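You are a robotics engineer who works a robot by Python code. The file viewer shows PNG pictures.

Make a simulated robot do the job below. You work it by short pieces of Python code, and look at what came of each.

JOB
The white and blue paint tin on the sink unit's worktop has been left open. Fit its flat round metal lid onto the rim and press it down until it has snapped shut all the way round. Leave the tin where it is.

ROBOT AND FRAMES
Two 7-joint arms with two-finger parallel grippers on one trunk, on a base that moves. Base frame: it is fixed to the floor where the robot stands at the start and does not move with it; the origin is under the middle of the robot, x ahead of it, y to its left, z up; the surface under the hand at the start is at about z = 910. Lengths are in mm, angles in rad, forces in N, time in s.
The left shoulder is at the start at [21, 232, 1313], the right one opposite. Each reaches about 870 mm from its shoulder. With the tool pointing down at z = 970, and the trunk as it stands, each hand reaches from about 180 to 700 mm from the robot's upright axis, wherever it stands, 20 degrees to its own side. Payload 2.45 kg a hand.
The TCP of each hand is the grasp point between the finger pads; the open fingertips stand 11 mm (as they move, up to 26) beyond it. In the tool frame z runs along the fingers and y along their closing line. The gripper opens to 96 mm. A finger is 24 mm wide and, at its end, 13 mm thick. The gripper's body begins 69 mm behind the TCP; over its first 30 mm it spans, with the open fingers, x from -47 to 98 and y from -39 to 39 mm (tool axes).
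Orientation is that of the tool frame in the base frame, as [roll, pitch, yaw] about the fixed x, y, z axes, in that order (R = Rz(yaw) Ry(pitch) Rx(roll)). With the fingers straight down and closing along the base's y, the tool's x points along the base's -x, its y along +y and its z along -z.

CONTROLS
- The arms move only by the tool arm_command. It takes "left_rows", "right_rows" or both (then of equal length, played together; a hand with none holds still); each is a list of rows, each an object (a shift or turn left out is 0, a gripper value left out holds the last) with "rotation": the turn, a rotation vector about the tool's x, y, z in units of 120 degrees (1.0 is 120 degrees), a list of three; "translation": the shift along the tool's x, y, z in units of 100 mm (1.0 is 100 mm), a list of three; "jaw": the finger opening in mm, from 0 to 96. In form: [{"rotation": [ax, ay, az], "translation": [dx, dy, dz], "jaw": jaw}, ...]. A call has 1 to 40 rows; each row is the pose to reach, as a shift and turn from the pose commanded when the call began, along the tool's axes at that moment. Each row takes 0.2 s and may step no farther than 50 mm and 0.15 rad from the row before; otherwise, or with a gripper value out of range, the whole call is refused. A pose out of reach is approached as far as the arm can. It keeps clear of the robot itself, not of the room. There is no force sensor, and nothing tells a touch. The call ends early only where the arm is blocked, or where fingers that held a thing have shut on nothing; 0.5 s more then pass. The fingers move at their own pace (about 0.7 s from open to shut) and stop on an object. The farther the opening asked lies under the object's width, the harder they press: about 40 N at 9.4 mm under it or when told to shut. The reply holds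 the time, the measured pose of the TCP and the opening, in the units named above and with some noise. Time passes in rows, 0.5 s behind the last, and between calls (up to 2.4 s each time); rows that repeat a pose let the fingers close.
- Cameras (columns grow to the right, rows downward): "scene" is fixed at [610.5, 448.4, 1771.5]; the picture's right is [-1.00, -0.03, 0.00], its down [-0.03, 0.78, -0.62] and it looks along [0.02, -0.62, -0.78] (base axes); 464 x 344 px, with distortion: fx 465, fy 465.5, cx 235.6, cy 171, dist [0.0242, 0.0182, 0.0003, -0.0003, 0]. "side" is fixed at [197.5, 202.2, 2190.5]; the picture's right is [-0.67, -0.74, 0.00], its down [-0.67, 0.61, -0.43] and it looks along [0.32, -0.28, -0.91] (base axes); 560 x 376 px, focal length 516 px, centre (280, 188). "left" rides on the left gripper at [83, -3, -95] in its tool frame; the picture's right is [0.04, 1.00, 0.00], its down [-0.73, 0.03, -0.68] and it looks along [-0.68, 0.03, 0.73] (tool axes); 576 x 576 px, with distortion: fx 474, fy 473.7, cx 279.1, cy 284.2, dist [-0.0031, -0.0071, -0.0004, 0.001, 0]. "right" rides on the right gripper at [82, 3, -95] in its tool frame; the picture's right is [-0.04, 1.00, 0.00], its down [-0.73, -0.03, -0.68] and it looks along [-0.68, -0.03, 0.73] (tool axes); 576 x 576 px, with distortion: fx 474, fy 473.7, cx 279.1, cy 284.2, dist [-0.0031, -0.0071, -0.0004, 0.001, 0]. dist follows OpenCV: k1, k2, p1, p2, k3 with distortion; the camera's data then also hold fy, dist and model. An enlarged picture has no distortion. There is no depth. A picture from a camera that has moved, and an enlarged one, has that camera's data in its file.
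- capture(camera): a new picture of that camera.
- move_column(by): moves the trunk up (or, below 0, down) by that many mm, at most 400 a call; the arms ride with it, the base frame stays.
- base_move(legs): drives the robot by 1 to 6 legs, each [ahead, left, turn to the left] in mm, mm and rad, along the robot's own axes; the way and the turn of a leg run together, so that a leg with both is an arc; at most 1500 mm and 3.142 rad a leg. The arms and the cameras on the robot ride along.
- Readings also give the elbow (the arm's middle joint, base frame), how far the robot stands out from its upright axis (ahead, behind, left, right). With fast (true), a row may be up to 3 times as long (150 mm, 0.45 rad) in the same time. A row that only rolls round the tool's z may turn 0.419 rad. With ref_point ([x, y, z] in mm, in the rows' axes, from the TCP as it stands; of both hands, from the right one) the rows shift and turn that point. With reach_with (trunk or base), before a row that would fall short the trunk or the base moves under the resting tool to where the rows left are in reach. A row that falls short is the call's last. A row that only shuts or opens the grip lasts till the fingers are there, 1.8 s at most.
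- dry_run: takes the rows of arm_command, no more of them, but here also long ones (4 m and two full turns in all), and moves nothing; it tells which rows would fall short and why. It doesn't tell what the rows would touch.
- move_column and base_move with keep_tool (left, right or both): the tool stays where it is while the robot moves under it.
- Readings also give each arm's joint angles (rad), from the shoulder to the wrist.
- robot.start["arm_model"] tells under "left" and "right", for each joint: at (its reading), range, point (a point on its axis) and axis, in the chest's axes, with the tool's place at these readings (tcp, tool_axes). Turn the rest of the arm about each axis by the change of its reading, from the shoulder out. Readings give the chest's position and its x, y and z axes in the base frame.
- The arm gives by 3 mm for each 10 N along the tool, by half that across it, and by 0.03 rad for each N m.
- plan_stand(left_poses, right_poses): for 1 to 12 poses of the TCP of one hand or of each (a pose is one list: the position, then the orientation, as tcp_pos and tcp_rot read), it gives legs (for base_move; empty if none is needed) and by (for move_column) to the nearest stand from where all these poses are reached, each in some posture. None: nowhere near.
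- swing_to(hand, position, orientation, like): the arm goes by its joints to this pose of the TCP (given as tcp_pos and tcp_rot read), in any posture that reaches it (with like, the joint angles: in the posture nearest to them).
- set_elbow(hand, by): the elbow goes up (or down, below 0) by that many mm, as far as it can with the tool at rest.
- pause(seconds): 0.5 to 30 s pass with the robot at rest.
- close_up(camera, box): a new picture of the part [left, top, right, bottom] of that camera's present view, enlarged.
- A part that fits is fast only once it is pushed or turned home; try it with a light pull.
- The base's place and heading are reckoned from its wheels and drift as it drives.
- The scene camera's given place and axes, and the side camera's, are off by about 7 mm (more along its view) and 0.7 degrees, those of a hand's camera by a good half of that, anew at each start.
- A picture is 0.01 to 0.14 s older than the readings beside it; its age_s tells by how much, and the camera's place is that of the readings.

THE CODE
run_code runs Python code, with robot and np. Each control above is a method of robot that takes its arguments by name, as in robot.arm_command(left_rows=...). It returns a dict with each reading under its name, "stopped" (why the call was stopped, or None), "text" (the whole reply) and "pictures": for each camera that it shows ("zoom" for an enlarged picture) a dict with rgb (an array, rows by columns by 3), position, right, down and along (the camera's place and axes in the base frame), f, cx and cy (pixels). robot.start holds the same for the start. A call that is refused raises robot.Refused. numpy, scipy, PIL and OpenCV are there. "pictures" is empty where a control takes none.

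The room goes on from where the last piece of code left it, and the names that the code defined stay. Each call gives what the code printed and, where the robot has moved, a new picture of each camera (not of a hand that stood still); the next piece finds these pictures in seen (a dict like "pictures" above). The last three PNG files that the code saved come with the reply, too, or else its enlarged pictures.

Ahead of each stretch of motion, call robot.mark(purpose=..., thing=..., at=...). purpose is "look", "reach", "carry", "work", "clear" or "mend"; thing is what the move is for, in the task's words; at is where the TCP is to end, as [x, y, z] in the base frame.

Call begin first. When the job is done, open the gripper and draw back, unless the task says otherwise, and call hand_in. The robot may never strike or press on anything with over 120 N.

Request:
begin()

```text
The code runs in /workdir/runs/start0.
time: 0.0
left_tcp_pos: [477.5, 166.0, 1261.8]
left_tcp_rot: [-3.141, -0.003, -3.141]
left_finger_gap: 96.1
left_joint angles: [1.67, 0.635, -1.237, 1.698, 1.702, -1.944, 1.101]
left_elbow: [308.9, 409.8, 1350.4]
right_tcp_pos: [599.3, -85.4, 1115.5]
right_tcp_rot: [-3.139, -0.002, -3.14]
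right_finger_gap: 96.0
right_joint angles: [1.194, 0.108, -0.731, 1.122, 0.806, -2.023, 0.66]
right_elbow: [351.6, -248.3, 1207.6]
trunk travel left (down, up): [-480.0, 87.0]
robot x, y, heading: [-2.0, -1.5, -0.001]
stands out: [654.0, 311.0, 491.0, 328.0]
chest position: [6.2, 0.7, 1313.2]
chest axes: [[1.0, 0.0, -0.0081], [0.0, 1.0, -0.001], [0.0081, 0.001, 1.0]]
at 0 s; pictures: scene, right, left, side
```

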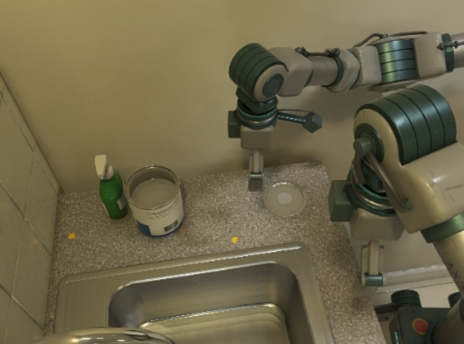

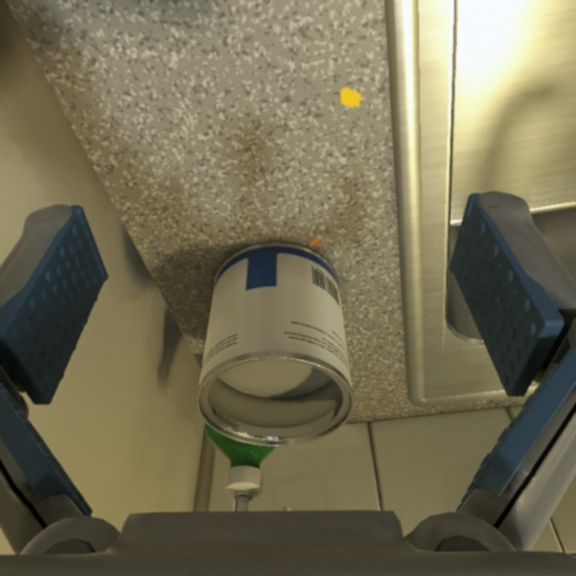

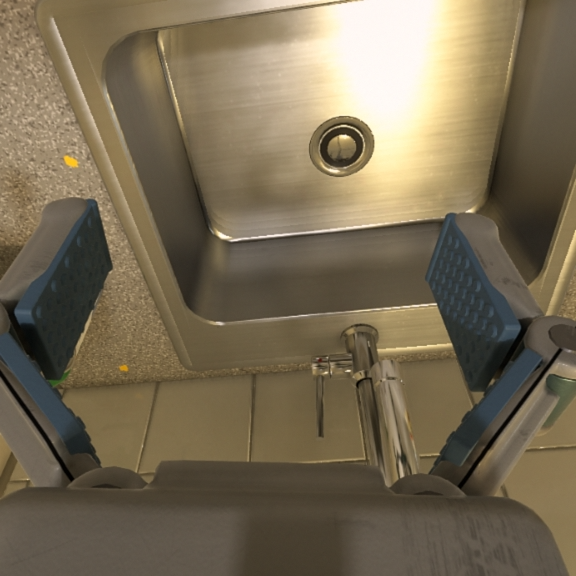

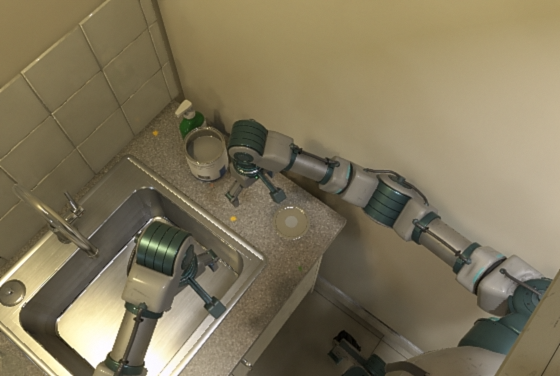

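```python
from PIL import Image
import json
print(robot.start.keys())
for k,v in robot.start['pictures'].items():
    print(k, {a:b for a,b in v.items() if a!='rgb'})
print(robot.start['arm_model'])
def save(p,name):
    Image.fromarray(np.asarray(p['rgb']).astype(np.uint8)).save(name)
z1=robot.close_up(camera='scene',box=[245,165,325,235])['pictures']['zoom']; save(z1,'z1.png')
z2=robot.close_up(camera='scene',box=[110,150,200,245])['pictures']['zoom']; save(z2,'z2.png')
z3=robot.close_up(camera='side',box=[260,190,325,255])['pictures']['zoom']; save(z3,'z3.png')
for z in (z1,z2,z3): print({a:b for a,b in z.items() if a!='rgb'}, z['rgb'].shape)
```

```text
dict_keys(['stopped', 'text', 'time', 'left_tcp_pos', 'left_tcp_rot', 'left_finger_gap', 'left_joint angles', 'left_elbow', 'right_tcp_pos', 'right_tcp_rot', 'right_finger_gap', 'right_joint angles', 'right_elbow', 'trunk travel left (down, up)', 'robot x, y, heading', 'stands out', 'chest position', 'chest axes', 'pictures', 'arm_model'])
scene {'position': array([ 610.5,  448.4, 1771.5]), 'right': array([-0.9994, -0.034 ,  0.    ]), 'down': array([-0.0266,  0.784 , -0.6202]), 'along': array([ 0.0211, -0.6198, -0.7844]), 'f': 465.0, 'cx': 235.6, 'cy': 171.0, 'fy': 465.5, 'dist': array([ 0.0242,  0.0182,  0.0003, -0.0003,  0.    ]), 'model': 'radial', 'age_s': 0.101}
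right {'position': array([ 517.6,  -81.7, 1211.7]), 'right': array([ 0.0399,  0.9992, -0.0012]), 'down': array([ 0.7345, -0.0285,  0.6781]), 'along': array([ 0.6775, -0.0278, -0.7349]), 'f': 474.0, 'cx': 279.1, 'cy': 284.2, 'fy': 473.7, 'dist': array([-0.0031, -0.0071, -0.0004,  0.001 ,  0.    ]), 'model': 'radial', 'age_s': 0.02}
left {'position': array([ 394.8,  162.1, 1358. ]), 'right': array([-4.030e-02,  9.992e-01, -8.000e-04]), 'down': array([0.7346, 0.0302, 0.6778]), 'along': array([ 0.6773,  0.0267, -0.7353]), 'f': 474.0, 'cx': 279.1, 'cy': 284.2, 'fy': 473.7, 'dist': array([-0.0031, -0.0071, -0.0004,  0.001 ,  0.    ]), 'model': 'radial', 'age_s': 0.047}
side {'position': array([ 197.5,  202.2, 2190.5]), 'right': array([-0.6697, -0.7426,  0.    ]), 'down': array([-0.6721,  0.6061, -0.4253]), 'along': array([ 0.3159, -0.2848, -0.905 ]), 'f': 516.5, 'cx': 280.0, 'cy': 188.0, 'age_s': 0.088}
{'left': {'at': [1.67098, 0.63565, -1.23796, 1.69873, 1.70239, -1.9443, 1.10078], 'range': [[-1.15192, 2.96706], [-0.40143, 2.56563], [-2.56563, 2.56563], [0.03491, 2.51327], [-2.86234, 2.86234], [-2.00713, 2.00713], [-3.00197, 3.00197]], 'point': [[13.9, 160.1, 1.4], [13.9, 231.1, 1.5], [96.3, 292.2, 10.2], [304.5, 411.7, 42.2], [373.0, 342.5, 83.7], [462.9, 163.6, 163.1], [463.6, 163.7, 108.1]], 'axis': [[0.0, -1.0, -0.001], [-0.1046, -0.001, 0.9945], [-0.8002, -0.5937, -0.0847], [0.2917, -0.262, -0.9199], [-0.4176, 0.8304, -0.3689], [-0.8914, -0.4532, -0.011], [-0.0118, -0.0012, 0.9999]], 'slides': [False, False, False, False, False, False, False], 'tcp': [465.4, 163.9, -43.5], 'tool_axes': [[-0.9999, -0.0003, -0.0118], [-0.0003, 1.0, 0.0012], [0.0118, 0.0012, -0.9999]]}, 'right': {'at': [1.19398, 0.10856, -0.73147, 1.1219, 0.80617, -2.02214, 0.65973], 'range': [[-1.15192, 2.96706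], [-0.40143, 2.56563], [-2.56563, 2.56563], [0.03491, 2.51327], [-2.86234, 2.86234], [-2.00713, 2.00713], [-3.00197, 3.00197]], 'point': [[13.9, -162.7, 1.1], [13.9, -233.7, 1.0], [109.2, -244.8, -36.2], [342.0, -250.6, -102.7], [434.5, -206.4, -76.4], [586.7, -87.8, 19.4], [587.3, -87.8, -35.6]], 'axis': [[0.0, -1.0, -0.001], [-0.3636, 0.0009, -0.9316], [0.9261, -0.108, -0.3615], [0.1677, -0.7405, 0.6508], [0.7064, 0.5508, 0.4445], [0.6123, -0.7906, 0.0063], [0.0113, 0.0007, -0.9999]], 'slides': [False, False, False, False, False, False, False], 'tcp': [589.0, -87.6, -187.2], 'tool_axes': [[-0.9999, 0.0006, -0.0113], [0.0006, 1.0, 0.0007], [0.0113, 0.0007, -0.9999]]}}
{'position': array([ 610.5,  448.4, 1771.5]), 'right': array([-0.9994, -0.034 ,  0.    ]), 'down': array([-0.0266,  0.784 , -0.6202]), 'along': array([ 0.0211, -0.6198, -0.7844]), 'f': 2314.4, 'cx': -13.7, 'cy': 29.9, 'age_s': 0.101} (348, 464, 3)
{'position': array([ 610.5,  448.4, 1771.5]), 'right': array([-0.9994, -0.034 ,  0.    ]), 'down': array([-0.0266,  0.784 , -0.6202]), 'along': array([ 0.0211, -0.6198, -0.7844]), 'f': 1707.5, 'cx': 527.2, 'cy': 76.8, 'age_s': 0.101} (348, 464, 3)
{'position': array([ 197.5,  202.2, 2190.5]), 'right': array([-0.6697, -0.7426,  0.    ]), 'down': array([-0.6721,  0.6061, -0.4253]), 'along': array([ 0.3159, -0.2848, -0.905 ]), 'f': 2987.9, 'cx': 207.7, 'cy': -11.6, 'age_s': 0.088} (376, 560, 3)
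at 0 s; pictures: z1.png, z2.png, z3.png
```

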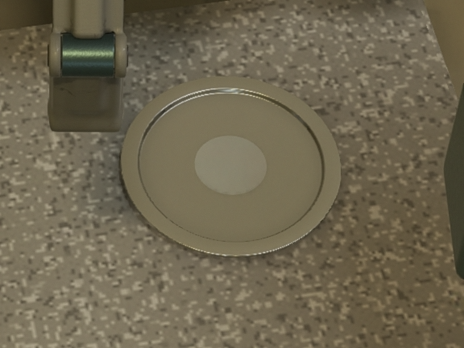

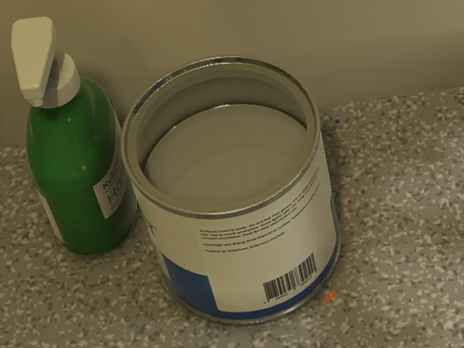

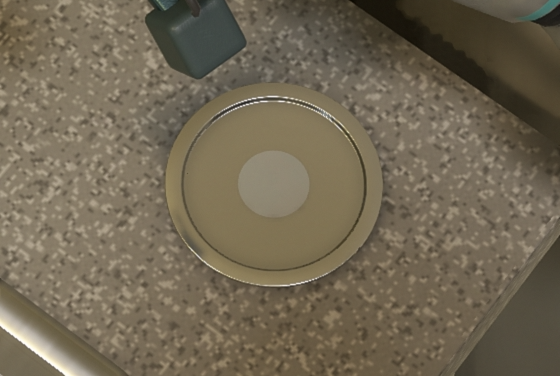

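```python
import cv2
from scipy.spatial.transform import Rotation as Rot
def ray(p,u,v):
    if 'dist' in p and p.get('dist') is not None:
        K=np.array([[p['f'],0,p['cx']],[0,p.get('fy',p['f']),p['cy']],[0,0,1]])
        x,y=cv2.undistortPoints(np.array([[[u,v]]],float),K,np.array(p['dist']))[0,0]
    else:
        x=(u-p['cx'])/p['f']; y=(v-p['cy'])/p['f']
    d=x*np.array(p['right'])+y*np.array(p['down'])+np.array(p['along'])
    return np.array(p['position'],float), d/np.linalg.norm(d)
def onz(p,u,v,z):
    o,d=ray(p,u,v); return o+d*(z-o[2])/d[2]
def proj(p,P):
    P=np.atleast_2d(P)-np.array(p['position'])
    c=np.stack([P@np.array(p['right']),P@np.array(p['down']),P@np.array(p['along'])],1)
    if 'dist' in p:
        K=np.array([[p['f'],0,p['cx']],[0,p.get('fy',p['f']),p['cy']],[0,0,1]])
        return cv2.projectPoints(c,np.zeros(3),np.zeros(3),K,np.array(p['dist']))[0][:,0]
    return np.stack([p['cx']+p['f']*c[:,0]/c[:,2],p['cy']+p['f']*c[:,1]/c[:,2]],1)
def tri(obs):
    A=np.zeros((3,3));b=np.zeros(3)
    for p,u,v in obs:
        o,d=ray(p,u,v);M=np.eye(3)-np.outer(d,d);A+=M;b+=M@o
    X=np.linalg.solve(A,b)
    return X,[np.linalg.norm(np.cross(X-ray(p,u,v)[0],ray(p,u,v)[1])) for p,u,v in obs]
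print(tri([(z1,231,165),(z3,273.5,184)]))
for z in (910,915):
    print(onz(z1,231,165,z),onz(z3,273.5,184,z))
    print(np.linalg.norm(onz(z1,121,162,z)-onz(z1,341,169,z)),np.linalg.norm(onz(z3,165,184,z)-onz(z3,383,184,z)))
S=robot.start['pictures']
print('yellow',tri([(S['scene'],234,240),(S['side'],233,218.5),(S['right'],350,97.5),(S['left'],71,161.5)]))
print('yellow hands',tri([(S['right'],350,97.5),(S['left'],71,161.5)]))
z4=robot.close_up(camera='side',box=[165,110,250,190])['pictures']['zoom']; save(z4,'z4.png')
z5=robot.close_up(camera='right',box=[180,290,370,480])['pictures']['zoom']; save(z5,'z5.png')
z6=robot.close_up(camera='side',box=[230,170,390,330])['pictures']['zoom']; save(z6,'z6.png')
```

```text
(array([ 531.05421632, -137.79032005,  951.38124605]), [np.float64(10.123640270668792), np.float64(10.123640270668544)])
[ 520.08943055 -158.0173604   910.        ] [ 550.49113529 -156.72459938  910.        ]
99.59738996398875 100.15018486319329
[ 520.61415817 -154.49781681  915.        ] [ 549.11280208 -155.32309762  915.        ]
99.01934359159186 99.75912596095513
yellow (array([638.07406213, -41.3119016 , 924.42953865]), [np.float64(8.052844332297159), np.float64(17.407206310404558), np.float64(7.311273996770155), np.float64(3.5384432149578364)])
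yellow hands (array([636.18346368, -41.9028625 , 916.96220239]), [np.float64(2.622798018470843), np.float64(2.6227980184708954)])
at 0 s; pictures: z4.png, z5.png, z6.png
```

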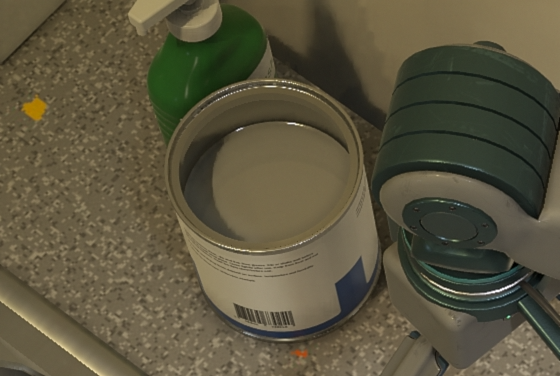

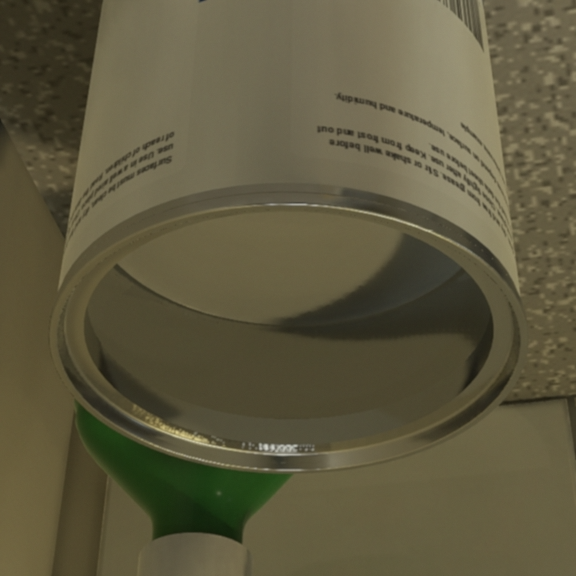

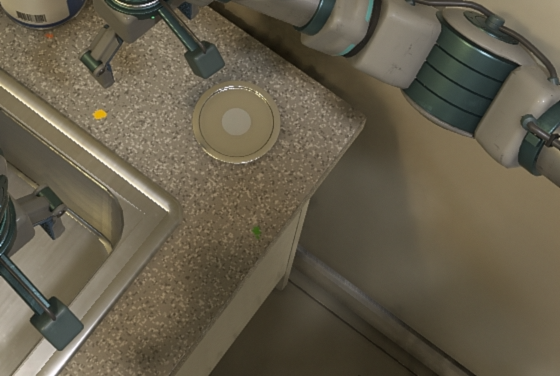

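```python
def zoom(cam,cx,cy,w,h=None):
    h=h or w
    return robot.close_up(camera=cam,box=[cx-w/2,cy-h/2,cx+w/2,cy+h/2])['pictures']['zoom']
def mosaic(ps,name,cols=2):
    ims=[np.asarray(p['rgb'] if isinstance(p,dict) else p).astype(np.uint8) for p in ps]
    H=max(i.shape[0] for i in ims);W=max(i.shape[1] for i in ims)
    rows=(len(ims)+cols-1)//cols
    M=np.zeros((rows*H,cols*W,3),np.uint8)
    for k,i in enumerate(ims):
        M[(k//cols)*H:(k//cols)*H+i.shape[0],(k%cols)*W:(k%cols)*W+i.shape[1]]=i
    Image.fromarray(M).save(name)
a1=zoom('scene',210,232,80,60);a2=zoom('scene',75,250,100,75);a3=zoom('scene',320,230,80,60);a4=zoom('scene',265,165,80,60)
mosaic([a1,a2,a3,a4],'m1.png')
b1=zoom('side',235,200,94,63);b2=zoom('side',150,145,94,63);b3=zoom('side',285,260,94,63);b4=zoom('side',205,265,94,63)
mosaic([b1,b2,b3,b4],'m2.png')
c1=zoom('right',335,170,200);c2=zoom('right',420,390,120);c3=zoom('left',71,161,96);c4=zoom('left',150,360,120)
mosaic([c1,c2,c3,c4],'m3.png')
```

```text
at 0 s; pictures: m1.png, m2.png, m3.png
```

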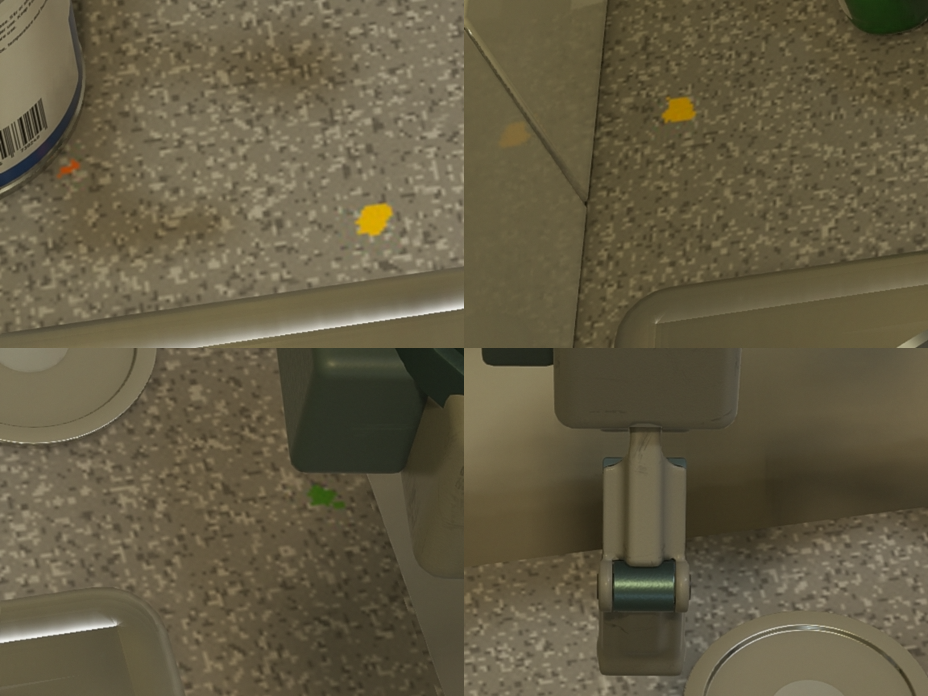

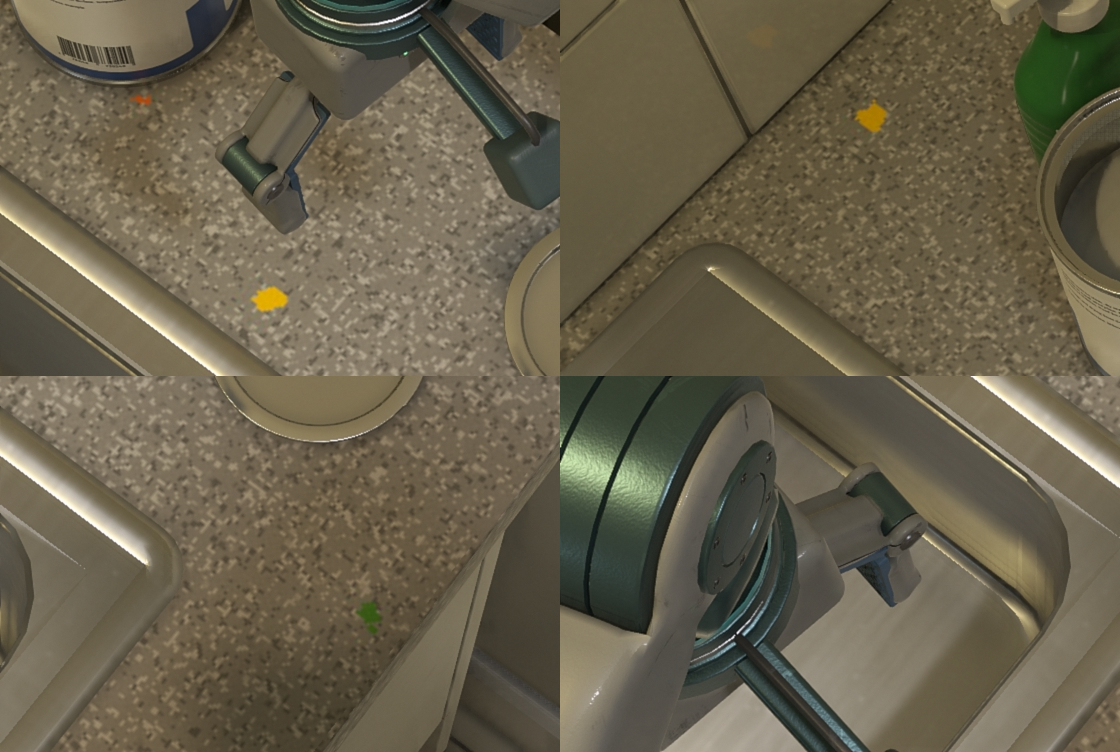

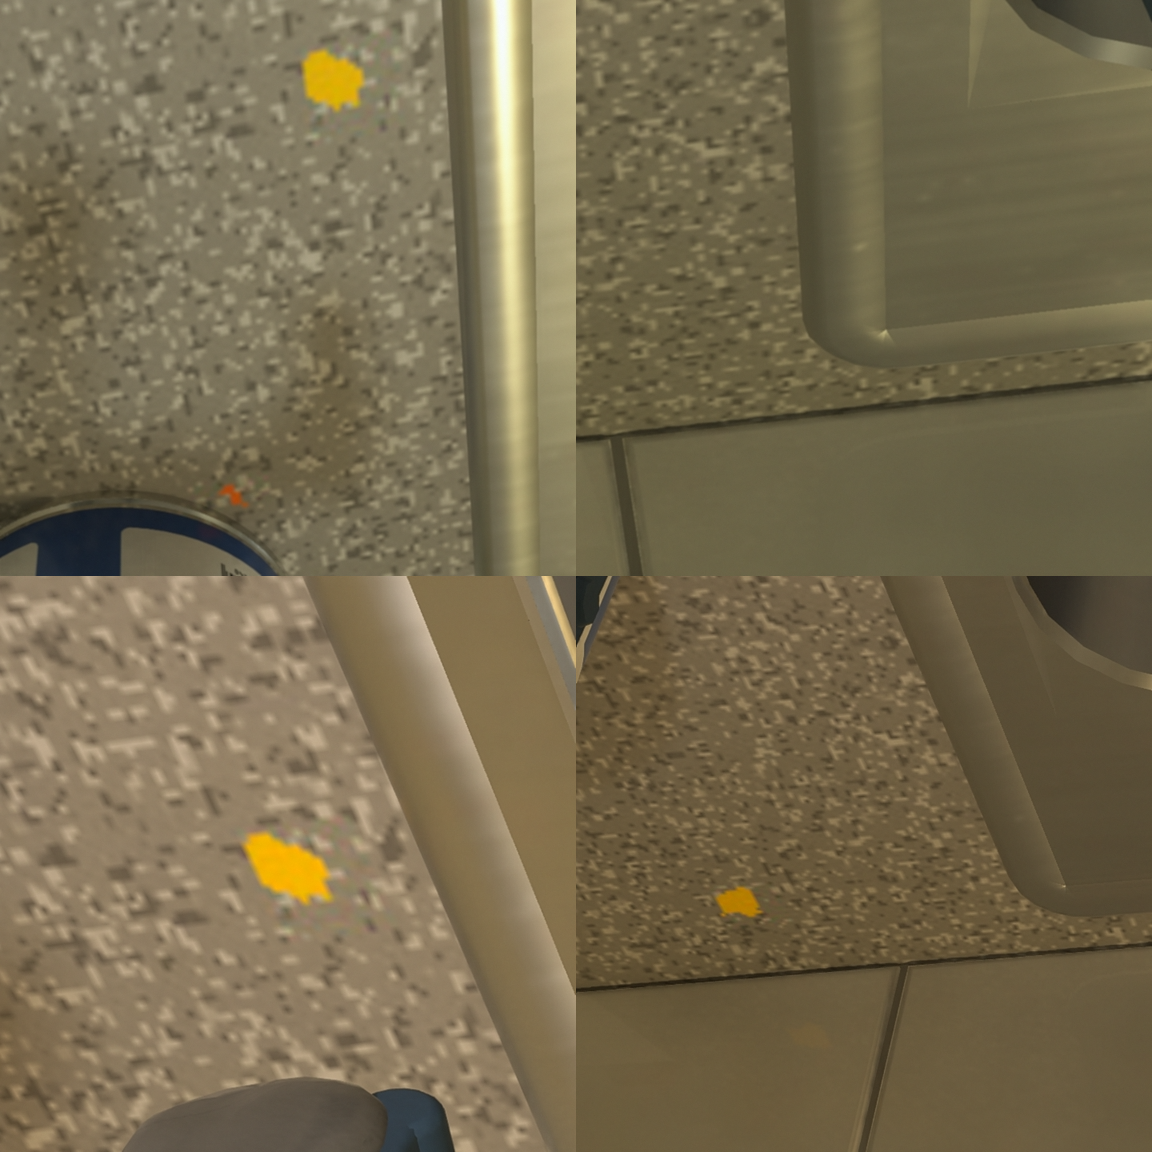

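```python
from scipy.optimize import least_squares
feat={
'Y1':[('scene',a1,374,219),('side',b1,269.5,299),('right',c1,332,79),('left',c3,287,292)],
'O1':[('scene',a1,70,168),('side',b1,143,100),('right',c1,232,495)],
'Y2':[('scene',a2,214.5,110),('side',b2,311.5,117),('left',c4,163,326)],
'G':[('scene',a3,324,149),('side',b3,370,240)],
'T':[('scene',a2,122,204),('side',b2,190,135),('right',c2,41,439),('left',c4,328,390)],
'S1':[('scene',a2,192,323),('side',b2,149,268),('right',c2,310,333),('left',c4,489,310)],
'S2':[('scene',a3,118,279),('side',b3,147,189)],
'L':[('scene',z1,231,165),('side',z3,273.5,184)],
'F':[('scene',a4,178,326),('side',b1,293,227)],
}
cams=['scene','side','right','left']
def corr(p,c):
    q=dict(p); R=Rot.from_rotvec(c[3:]).as_matrix()
    q['position']=np.array(p['position'])+c[:3]
    for k in('right','down','along'): q[k]=R@np.array(p[k])
    return q
names=list(feat)
X0=np.array([tri([(p,u,v) for _,p,u,v in feat[n]])[0] for n in names])
def res(x):
    C=x[:24].reshape(4,6);zt=x[24];X=x[25:].reshape(-1,3);r=[]
    for i,n in enumerate(names):
        for c,p,u,v in feat[n]:
            r+=list((proj(corr(p,C[cams.index(c)]),X[i])[0]-[u,v])/(1.2 if n!='F' else 5))
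        if n in('Y1','O1','Y2','G','T'): r.append((X[i,2]-zt)/0.3)
    r.append((X[names.index('S1'),2]-X[names.index('S2'),2])/0.5)
    r+=list((X[names.index('F')]-[599.3,-85.4+58,1104.5])/[1,3,2])
    for j in range(4):
        s=(6,0.009) if j<2 else (3,0.005)
        r+=list(C[j,:3]/s[0])+list(C[j,3:]/s[1])
    r.append((zt-910)/6)
    return np.array(r)
sol=least_squares(res,np.r_[np.zeros(24),910,X0.ravel()],x_scale='jac')
np.set_printoptions(suppress=True,precision=3)
C=dict(zip(cams,sol.x[:24].reshape(4,6)));print(C,sol.x[24],2*sol.cost)
cov=np.linalg.inv(sol.jac.T@sol.jac);sd=np.sqrt(np.diag(cov))
for n,X,s in zip(names,sol.x[25:].reshape(-1,3),sd[25:].reshape(-1,3)):print(n,X,s)
zt=sol.x[24]
for dz in (3,6,9):
    z=zt+dz
    print(np.linalg.norm(onz(corr(z1,C['scene']),121,162,z)-onz(corr(z1,C['scene']),341,169,z)),np.linalg.norm(onz(corr(z3,C['side']),165,184,z)-onz(corr(z3,C['side']),383,184,z)))
def big(p,name,s=2.5):
    im=np.asarray(p['rgb'] if isinstance(p,dict) else p).astype(np.uint8)
    Image.fromarray(cv2.resize(im,None,fx=s,fy=s,interpolation=cv2.INTER_CUBIC)).save(name)
l1=zoom('scene',285,199,56,42);l2=zoom('side',291.5,222,63,42)
big(l1,'l1.png',2);big(l2,'l2.png',2)
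```

```text
{'scene': array([ 1.398,  2.875,  4.426,  0.003, -0.018, -0.01 ]), 'side': array([ 5.85 ,  2.225, -2.426,  0.004,  0.014, -0.008]), 'right': array([ 7.101,  1.671, -1.271, -0.003, -0.   , -0.002]), 'left': array([-1.242,  0.547,  2.214,  0.   ,  0.002,  0.008])} 913.785827150373 39.37271969865496
Y1 [641.428 -41.696 913.811] [1.628 2.186 3.027]
O1 [754.32  -62.093 913.728] [2.017 2.313 3.025]
Y2 [989.121 -46.627 913.723] [3.069 2.622 3.041]
G [424.543 -79.086 913.784] [1.614 2.316 3.037]
T [1019.669    2.035  913.894] [3.228 2.578 3.03 ]
S1 [973.116  58.673 915.781] [2.961 2.446 2.992]
S2 [504.334 -23.187 915.709] [1.507 2.21  3.014]
L [ 531.193 -148.255  916.149] [1.647 2.545 3.576]
F [ 598.448  -30.894 1103.438] [0.929 2.076 1.831]
98.788206700691 98.96619174868788
98.44325160736393 98.7326501463715
98.09829651403685 98.49910854405509
at 0 s; pictures: l1.png, l2.png
```

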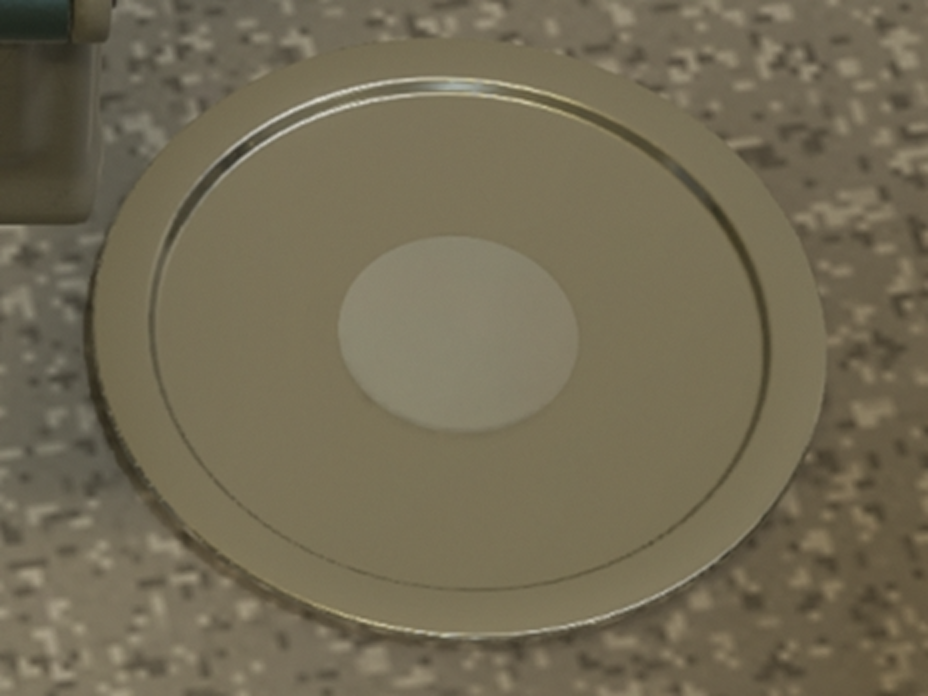

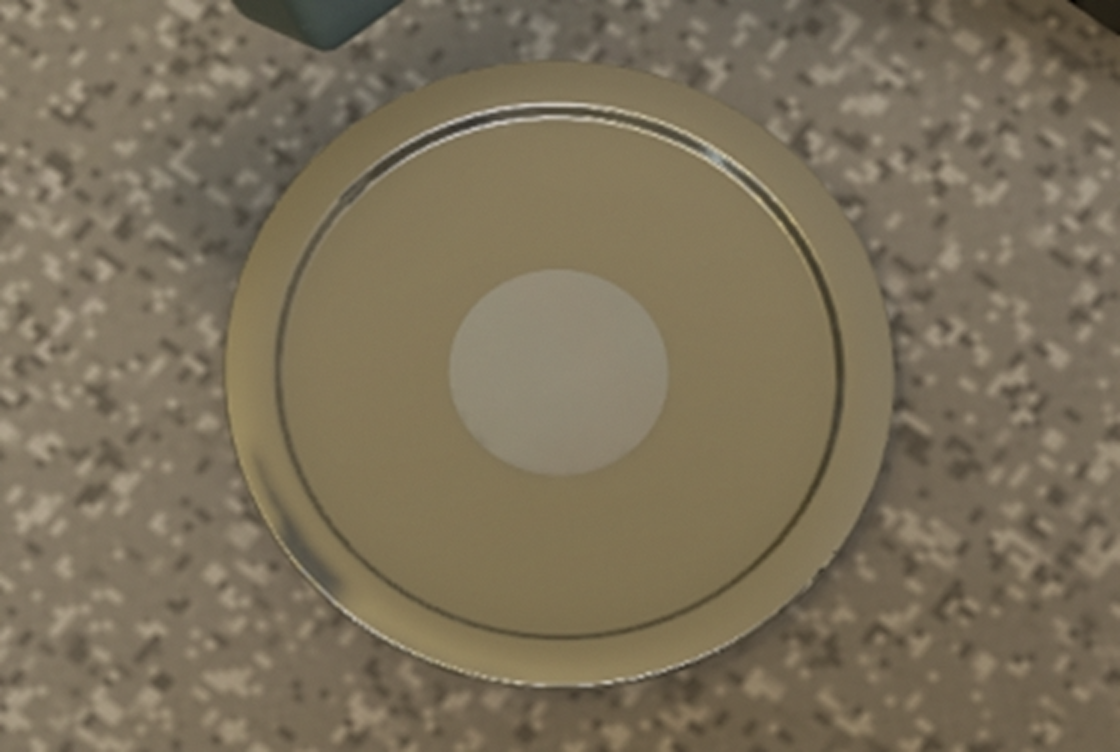

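```python
def fitcircle(obs,x0,fixz=None):
    def r(x):
        z=fixz if fixz is not None else x[2]
        out=[]
        for p,pts in obs:
            for u,v in pts:
                out.append(np.linalg.norm(onz(p,u,v,z)[:2]-x[:2])-x[3])
        return np.array(out+[1e-4*(x[2]-x0[2])])
    s=least_squares(r,x0);return s.x,np.std(s.fun)
cs=lambda p:corr(p,C['scene']);cd=lambda p:corr(p,C['side']);cr=lambda p:corr(p,C['right'])
print('tin top',fitcircle([(cs(z2),[(122,140),(321,128),(222,56),(215,219),(150,87),(295,187),(145,196),(296,80)]),
 (cd(z4),[(166,167),(365,165),(265,79),(265,254)]),
 (cr(z5),[(49,335),(529,340),(290,188),(290,474)])],[800,-105,1035,55]))
sd_=cd(S['side']);sc_=cs(S['scene'])
print('worktop corner',onz(cd(z6),367,120,zt),'front edge',onz(cd(z6),310,200,zt),onz(cd(z6),180,372,zt),'right edge',onz(cd(z6),225,17,zt),onz(sc_,62,193,zt),onz(sc_,322,163,zt))
print('skirting floor',onz(cd(z6),292,285,0),onz(cd(z6),425,372,0),'cabinet foot',onz(cd(z6),283,289,0))
print('bottle head',tri([(cs(z2),55,75),(cd(z4),193,15)]))
print('lid outer',fitcircle([(cs(l1),np.array([(92,320),(827,350),(445,38),(475,637)])/2),(cd(l2),np.array([(226,370),(894,375),(555,60),(560,688)])/2)],[531,-148,920,49],zt+5))
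print('lid inner',fitcircle([(cs(l1),np.array([(150,322),(772,350),(445,76),(470,591)])/2),(cd(l2),np.array([(275,370),(845,375),(555,102),(560,640)])/2)],[531,-148,920,49],zt+5))
for dz in(0,1,2,3,4,5):print(dz,onz(cs(l1),458.5/2,333.5/2,zt+dz),onz(cd(l2),559/2,372/2,zt+dz))
e1=zoom('side',380,310,200,132);big(e1,'e1.png',1.6)
e2=zoom('scene',400,290,128,96);big(e2,'e2.png',1.6)
e3=zoom('right',490,250,150);big(e3,'e3.png',1.3)
```

```text
tin top (array([ 805.062,  -94.895, 1028.507,   54.654]), np.float64(1.0178137987826041))
worktop corner [ 434.69  -258.79   913.786] front edge [ 411.322 -146.328  913.786] [370.502  80.581 913.786] right edge [ 635.88  -227.982  913.786] [1038.68  -159.028  913.786] [ 438.341 -252.653  913.786]
skirting floor [ 468.14  -261.519    0.   ] [ 198.761 -327.324    0.   ] cabinet foot [ 473.901 -244.376    0.   ]
bottle head (array([ 897.001, -120.963, 1046.282]), [np.float64(0.3354817800009679), np.float64(0.3354817800010577)])
lid outer (array([ 531.201, -147.725,  920.   ,   49.289]), np.float64(0.3905901047211335))
lid inner (array([ 531.18 , -147.96 ,  920.   ,   42.107]), np.float64(0.33145331515697113))
0 [ 531.161 -150.     913.786] [ 531.912 -149.13   913.786]
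1 [ 531.255 -149.303  914.786] [ 531.654 -148.852  914.786]
2 [ 531.348 -148.605  915.786] [ 531.397 -148.575  915.786]
3 [ 531.442 -147.908  916.786] [ 531.139 -148.297  916.786]
4 [ 531.536 -147.21   917.786] [ 530.881 -148.02   917.786]
5 [ 531.629 -146.513  918.786] [ 530.623 -147.742  918.786]
at 0 s; pictures: e1.png, e2.png, e3.png
```

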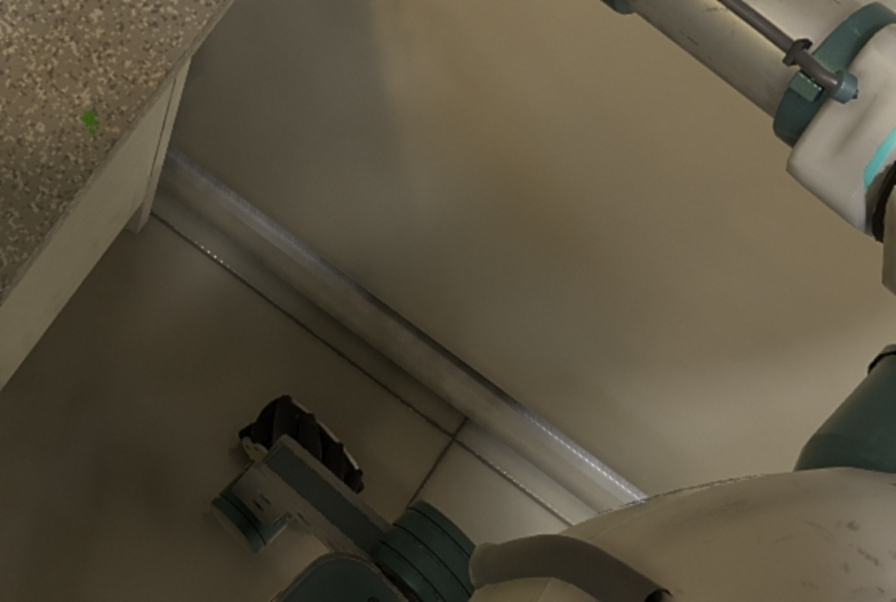

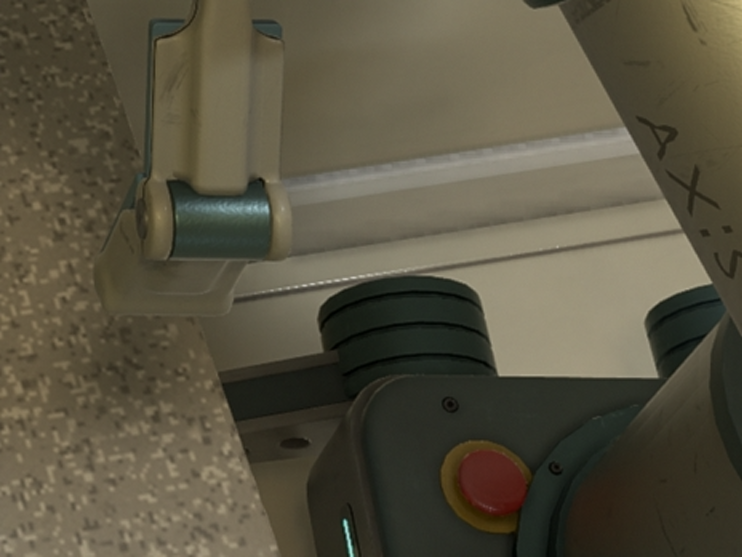

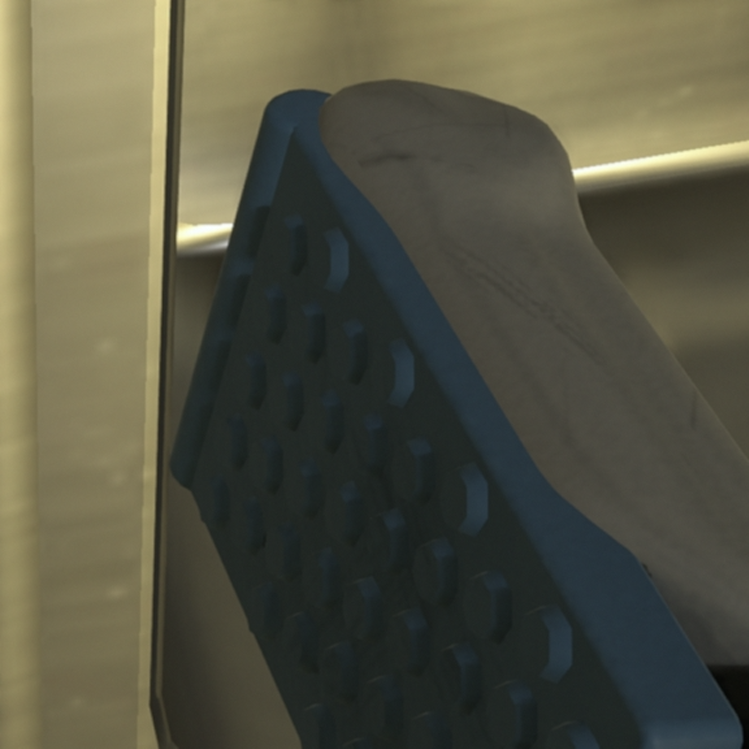

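```python
print('skirting bottom',onz(cs(e2),295/1.6,255/1.6,0),onz(cs(e2),660/1.6,198/1.6,0))
for z in (60,80,100):
    print(z,onz(cs(e2),290/1.6,180/1.6,z),onz(cs(e2),620/1.6,128/1.6,z),onz(cd(e1),170/1.6,148/1.6,z),onz(cd(e1),645/1.6,493/1.6,z))
print('wheel',onz(cd(e1),245/1.6,425/1.6,60),onz(cd(e1),285/1.6,397/1.6,60),onz(cd(e1),210/1.6,500/1.6,60))
pi=np.pi
def Rdown(yaw): return Rot.from_euler('xyz',[pi,0,pi+yaw])
def pose(r,h='right'): return np.array(r[h+'_tcp_pos'],float),Rot.from_euler('xyz',r[h+'_tcp_rot'])
def row(p0,R0,p,R,jaw=None):
    d={'translation':list(R0.inv().apply(np.array(p)-p0)/100),'rotation':list((R0.inv()*R).as_rotvec()/(2*pi/3))}
    if jaw is not None:d['jaw']=float(jaw)
    return d
p0,R0=pose(robot.start)
for yaw in (0,0.5,pi/2,-pi/2):
    R=Rdown(yaw);e=list(R.as_euler('xyz'))
    ydir=R.apply([0,1,0]); s=1 if yaw>=0 else -1
    g=np.array([531,-148,941])+s*45*ydir; t=np.array([805,-95,1056])+s*45*ydir
    print('yaw',yaw,g,t)
    print(robot.dry_run(right_rows=[row(p0,R0,g+[0,0,60],R),row(p0,R0,g,R),row(p0,R0,g+[0,0,150],R),row(p0,R0,t+[0,0,30],R),row(p0,R0,t,R),row(p0,R0,[805,-95,1056],R),row(p0,R0,[850,-95,1040],R)])['text'])
    print(robot.plan_stand(right_poses=[list(g)+e,list(t)+e,[850,-95,1030]+e])['text'])
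```

```text
skirting bottom [  54.562 -362.556    0.   ] [-207.87  -409.296    0.   ]
60 [  67.21  -389.854   60.   ] [-166.229 -432.329   60.   ] [ 503.132 -306.306   60.   ] [  -3.516 -399.523   60.   ]
80 [  73.558 -380.05    80.   ] [-157.16 -422.03   80.  ] [ 500.315 -301.506   80.   ] [  -1.572 -393.847   80.   ]
100 [  79.907 -370.246  100.   ] [-148.09  -411.731  100.   ] [ 497.497 -296.706  100.   ] [   0.372 -388.171  100.   ]
wheel [ 276.735 -179.52    60.   ] [ 269.77  -223.361   60.   ] [ 252.077 -111.211   60.   ]
yaw 0 [ 531. -103.  941.] [ 805.  -50. 1056.]
right hand would fall short: row 4, 5, 6, 7 (row 4: the arm is stretched; short by 141.0 mm and 0.0 rad; no clear posture reaches the last pose from here; it does with the base 300.0 mm ahead and 0.0 to the left; with reach_with the robot looks for a place from which the rows are in reach)
legs: [[75.0, 0.0, 0.0], [0.0, 0.0, 1.047]]
by: 0.0
yaw 0.5 [ 509.426 -108.509  941.   ] [ 783.426  -55.509 1056.   ]
right hand would fall short: row 4, 5, 6, 7 (row 4: the arm is stretched; short by 118.0 mm and 0.0 rad; no clear posture reaches the last pose from here; it does with the base 300.0 mm ahead and 0.0 to the left; with reach_with the robot looks for a place from which the rows are in reach)
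legs: [[75.0, 0.0, 0.0], [0.0, 0.0, 1.047]]
by: 0.0
yaw 1.5707963267948966 [ 486. -148.  941.] [ 760.  -95. 1056.]
right hand would fall short: row 4, 5, 6, 7 (row 4: the arm is stretched; short by 86.0 mm and 0.0 rad; no clear posture reaches the last pose from here; it does with the base 300.0 mm ahead and 0.0 to the left; with reach_with the robot looks for a place from which the rows are in reach)
legs: [[75.0, 0.0, 0.0], [0.0, 0.0, 1.047]]
by: 0.0
yaw -1.5707963267948966 [ 486. -148.  941.] [ 760.  -95. 1056.]
right hand would fall short: row 4, 5, 6, 7 (row 4: the arm is stretched; short by 86.0 mm and 0.0 rad; no clear posture reaches the last pose from here; it does with the base 300.0 mm ahead and 0.0 to the left; with reach_with the robot looks for a place from which the rows are in reach)
legs: [[75.0, 0.0, 0.0], [0.0, 0.0, 1.047]]
by: 0.0
at 0 s; pictures: scene, side
```

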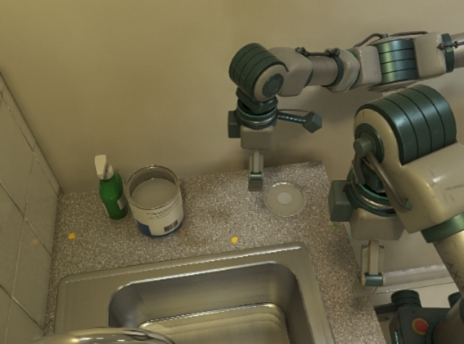

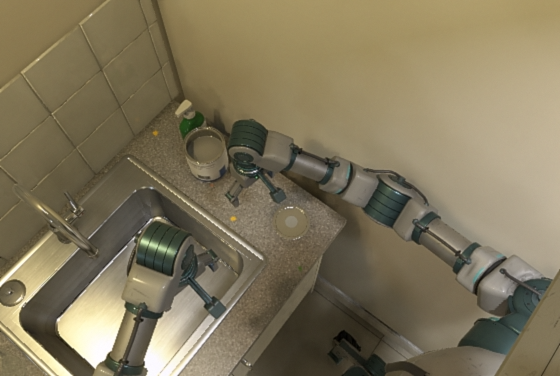

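```python
th=np.radians(9.95)
def uv(P): P=np.array(P);return np.array([P[0]*np.cos(th)+P[1]*np.sin(th),-P[0]*np.sin(th)+P[1]*np.cos(th),P[2]])
def xy(Q): return np.array([Q[0]*np.cos(th)-Q[1]*np.sin(th),Q[0]*np.sin(th)+Q[1]*np.cos(th),Q[2]])
cl=lambda p:corr(p,C['left'])
fb=onz(cl(S['left']),360,337,916);print('tap base',uv(fb))
def onv(p,u,v,V):
    o,d=ray(p,u,v);o=uv(o);d=uv(d);return o+d*(V-o[1])/d[1]
for z in(1100,1150,1200,1250):print(z,uv(onz(sd_,93,252,z)),uv(onz(sd_,18,188,z)),uv(onz(sc_,110,330,z)),uv(onz(sc_,170,343,z)))
f1=zoom('side',310,280,94,63);f2=zoom('side',345,345,94,62);f3=zoom('side',260,345,94,62);f4=zoom('side',70,220,140,94)
mosaic([f1,f2,f3,f4],'m1.png')
g1=zoom('side',400,205,200,134);g2=zoom('scene',385,60,158,118)
mosaic([g1,g2],'m2.png')
AM=robot.start['arm_model']['right']
def fk(q,r=None):
    r=r or robot.start
    pts=np.array(AM['point']);ax=np.array(AM['axis']);R=np.eye(3);t=np.zeros(3);P=[];A=[]
    for i in range(7):
        P.append(R@pts[i]+t);A.append(R@ax[i])
        Ri=Rot.from_rotvec(ax[i]/np.linalg.norm(ax[i])*(q[i]-AM['at'][i])).as_matrix()
        t=R@(pts[i]-Ri@pts[i])+t;R=R@Ri
    tcp=R@np.array(AM['tcp'])+t;Rt=R@np.array(AM['tool_axes']).T
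    Rc=np.array(r['chest axes']).T;pc=np.array(r['chest position'])
    return Rc@tcp+pc,Rot.from_matrix(Rc@Rt),np.array(P)@Rc.T+pc,np.array(A)@Rc.T
q0=np.array(robot.start['right_joint angles'])
o=fk(q0);print(o[0],o[1].as_euler('xyz'),o[2])
```

```text
tap base [935.453 142.026 916.   ]
1100 [ 760.389  141.875 1100.   ] [1008.466  139.708 1100.   ] [ 838.093   72.547 1100.   ] [ 752.703  105.172 1100.   ]
1150 [ 736.274  142.994 1150.   ] [ 972.951  140.926 1150.   ] [ 826.448   92.239 1150.   ] [ 747.374  122.451 1150.   ]
1200 [ 712.159  144.112 1200.   ] [ 937.437  142.144 1200.   ] [ 814.803  111.931 1200.   ] [ 742.046  139.73  1200.   ]
1250 [ 688.044  145.23  1250.   ] [ 901.922  143.362 1250.   ] [ 803.158  131.624 1250.   ] [ 736.717  157.009 1250.   ]
[ 593.521  -86.881 1121.472] [-3.141  0.003  3.141] [[  20.109 -161.999 1314.35 ]
 [  20.108 -232.999 1314.321]
 [ 115.113 -244.079 1276.36 ]
 [ 347.382 -249.821 1207.993]
 [ 440.073 -205.573 1233.542]
 [ 592.986  -86.877 1328.091]
 [ 593.116  -86.931 1273.086]]
at 0 s; pictures: m1.png, m2.png
```

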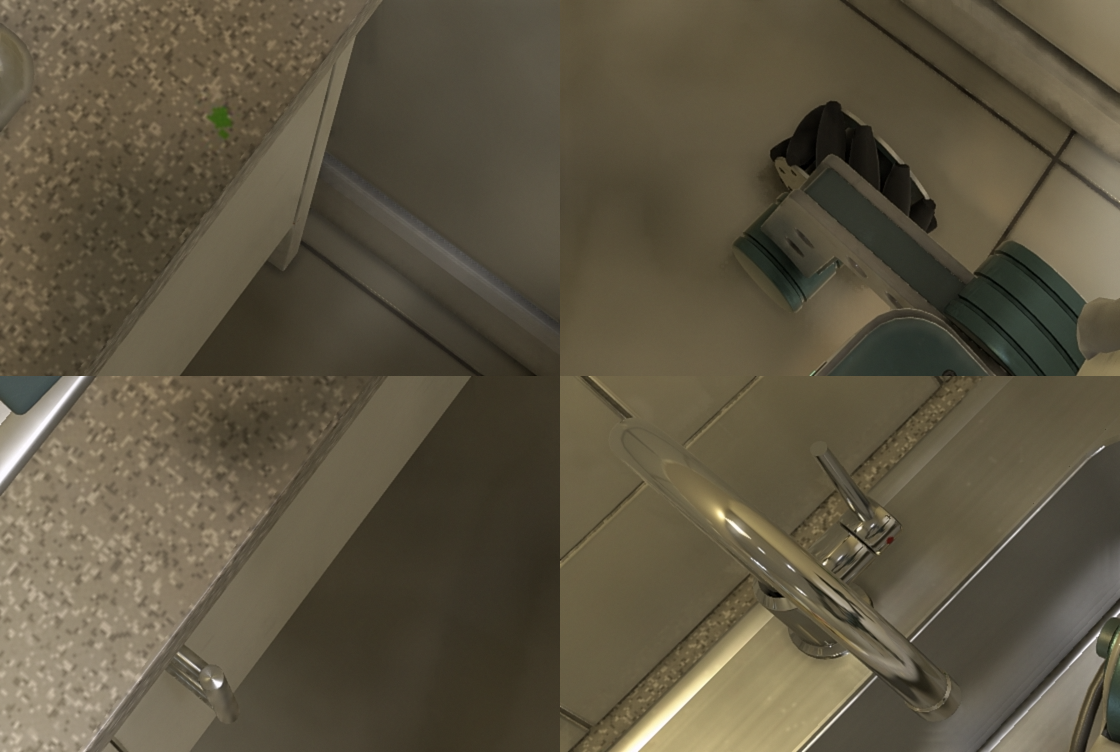

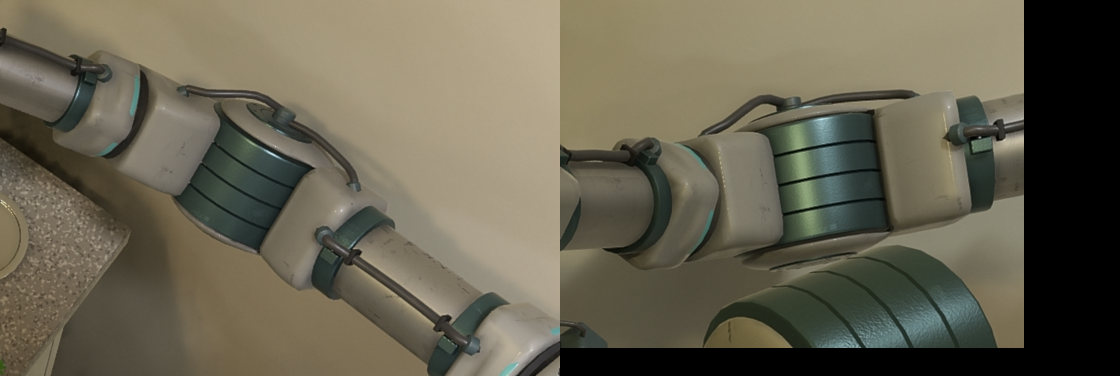

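```python
print('foot',uv(onz(cd(f1),283,270,0)),uv(onz(cd(f1),269,260,0)))
V=uv(onz(cd(f1),283,270,0))[1]
print('side panel top',onv(cd(f1),355,40,V),'door top',onv(cd(f1),335,66,V+10),'door bottom',onv(cd(f1),291,228,V+10))
for z in (80,100,120):print(z,uv(onz(cd(f1),291,228,z)),uv(onz(cd(f1),188,374,z)),uv(onz(cd(f3),470,0,z)),uv(onz(cd(f3),188,375,z)))
for z in (60,90):print('wheel',onz(cd(f2),210,152,z),onz(cd(f2),250,111,z),onz(cd(f2),275,101,z),onz(cd(f2),376,226,z),onz(cd(f2),173,243,z))
for z in (750,800):print('handle',uv(onz(cd(f3),212,300,z)))
print('tap',[onv(cd(f4),u,v,142) for u,v in[(380,335)]])
for z in(1100,1150,1200,1250):print(z,uv(onz(cd(f4),385,325,z)))
rng=np.array(AM['range'])
off=p0-fk(q0)[0]
def ik(p,R,q3,qi,r=None):
    def f(q):
        t,Rt,_,_=fk(q,r)
        return np.r_[t+off-p,200*(Rt*R.inv()).as_rotvec(),100*(q[2]-q3)]
    s=least_squares(f,qi);return s.x,np.linalg.norm(s.fun)
Lc=np.array([531.3,-148.2,916])
for yaw in (0,):
  R=Rdown(yaw);g=Lc+45*R.apply([0,1,0])
  for z in (1000,942,1085):
    for q3 in(-0.7,-0.5,-0.3,-0.1,0.1):
        q,e=ik(np.r_[g[:2],z],R,q3,q0);print(z,q3,q,round(e,2),uv(fk(q)[2][3]))
print(uv(fk(q0)[2][3]))
d=robot.dry_run(right_rows=[row(p0,R0,np.r_[g[:2],1000],R)]);print(d)
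```

```text
foot [ 425.192 -317.848    0.   ] [ 437.375 -317.532    0.   ]
side panel top [ 419.229 -317.848  569.162] door top [ 422.685 -307.848  539.303] door bottom [ 423.482 -307.848  162.443]
80 [ 431.128 -327.142   80.   ] [ 427.464 -203.424   80.   ] [ 431.955 -191.559   80.   ] [431.887 110.896  80.   ]
100 [ 429.273 -322.461  100.   ] [ 425.644 -199.917  100.   ] [ 430.093 -188.165  100.   ] [430.025 111.42  100.   ]
120 [ 427.418 -317.781  120.   ] [ 423.824 -196.41   120.   ] [ 428.23  -184.771  120.   ] [428.163 111.945 120.   ]
wheel [ 275.621 -170.251   60.   ] [ 276.417 -209.169   60.   ] [ 269.656 -226.338   60.   ] [ 167.238 -218.056   60.   ] [ 250.694 -110.728   60.   ]
wheel [ 274.603 -164.969   90.   ] [ 275.387 -203.338   90.   ] [ 268.721 -220.265   90.   ] [ 167.747 -212.1     90.   ] [ 250.026 -106.285   90.   ]
handle [380.924  97.601 750.   ]
handle [375.872  99.986 800.   ]
tap [array([874.194, 142.   , 834.981])]
1100 [ 751.071  141.115 1100.   ]
1150 [ 727.384  142.268 1150.   ]
1200 [ 703.698  143.421 1200.   ]
1250 [ 680.011  144.575 1250.   ]
1000 -0.7 [ 0.843  0.216 -0.7    1.467  0.701 -1.99   0.722] 0.0 [ 234.239 -332.993 1104.996]
1000 -0.5 [ 0.753  0.087 -0.5    1.467  0.454 -2.082  0.564] 0.0 [ 226.552 -291.82  1081.483]
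1000 -0.3 [ 0.688 -0.067 -0.3    1.467  0.163 -2.137  0.364] 0.0 [ 220.24  -242.709 1068.029]
1000 -0.1 [ 0.654 -0.236 -0.1    1.467 -0.148 -2.138  0.144] 0.0 [ 216.229 -190.066 1067.688]
1000 0.1 [ 0.654 -0.404  0.1    1.467 -0.441 -2.085 -0.058] 0.0 [ 215.016 -140.257 1080.557]
942 -0.7 [ 0.76   0.198 -0.7    1.394  0.617 -1.876  0.663] 0.0 [ 218.032 -324.01  1082.967]
942 -0.5 [ 0.676  0.077 -0.5    1.394  0.388 -1.953  0.515] 0.0 [ 208.843 -285.113 1062.544]
942 -0.3 [ 0.615 -0.067 -0.3    1.394  0.129 -1.996  0.338] 0.0 [ 201.97  -239.437 1051.314]
942 -0.1 [ 0.583 -0.224 -0.1    1.394 -0.144 -1.995  0.149] 0.0 [ 198.43  -190.869 1051.636]
942 0.1 [ 0.583 -0.381  0.1    1.394 -0.403 -1.949 -0.028] 0.0 [ 198.62  -144.78  1063.491]
1085 -0.7 [ 0.992  0.228 -0.7    1.515  0.841 -2.127  0.808] 0.0 [ 260.785 -341.541 1147.559]
1085 -0.5 [ 0.899  0.093 -0.5    1.515  0.574 -2.241  0.645] 0.0 [ 256.759 -299.32  1120.823]
1085 -0.3 [ 0.831 -0.068 -0.3    1.514  0.239 -2.316  0.418] 0.0 [ 252.4   -248.147 1104.534]
1085 -0.1 [ 0.795 -0.245 -0.1    1.514 -0.136 -2.326  0.152] 0.0 [ 248.18  -192.738 1102.409]
1085 0.1 [ 0.795 -0.42   0.1    1.514 -0.483 -2.268 -0.089] 0.0 [ 244.644 -140.206 1114.804]
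[ 298.99  -306.087 1207.993]
{'stopped': None, 'text': 'every row is in reach', 'every row is in reach': '', 'pictures': {}}
at 0 s; pictures: scene, side
```

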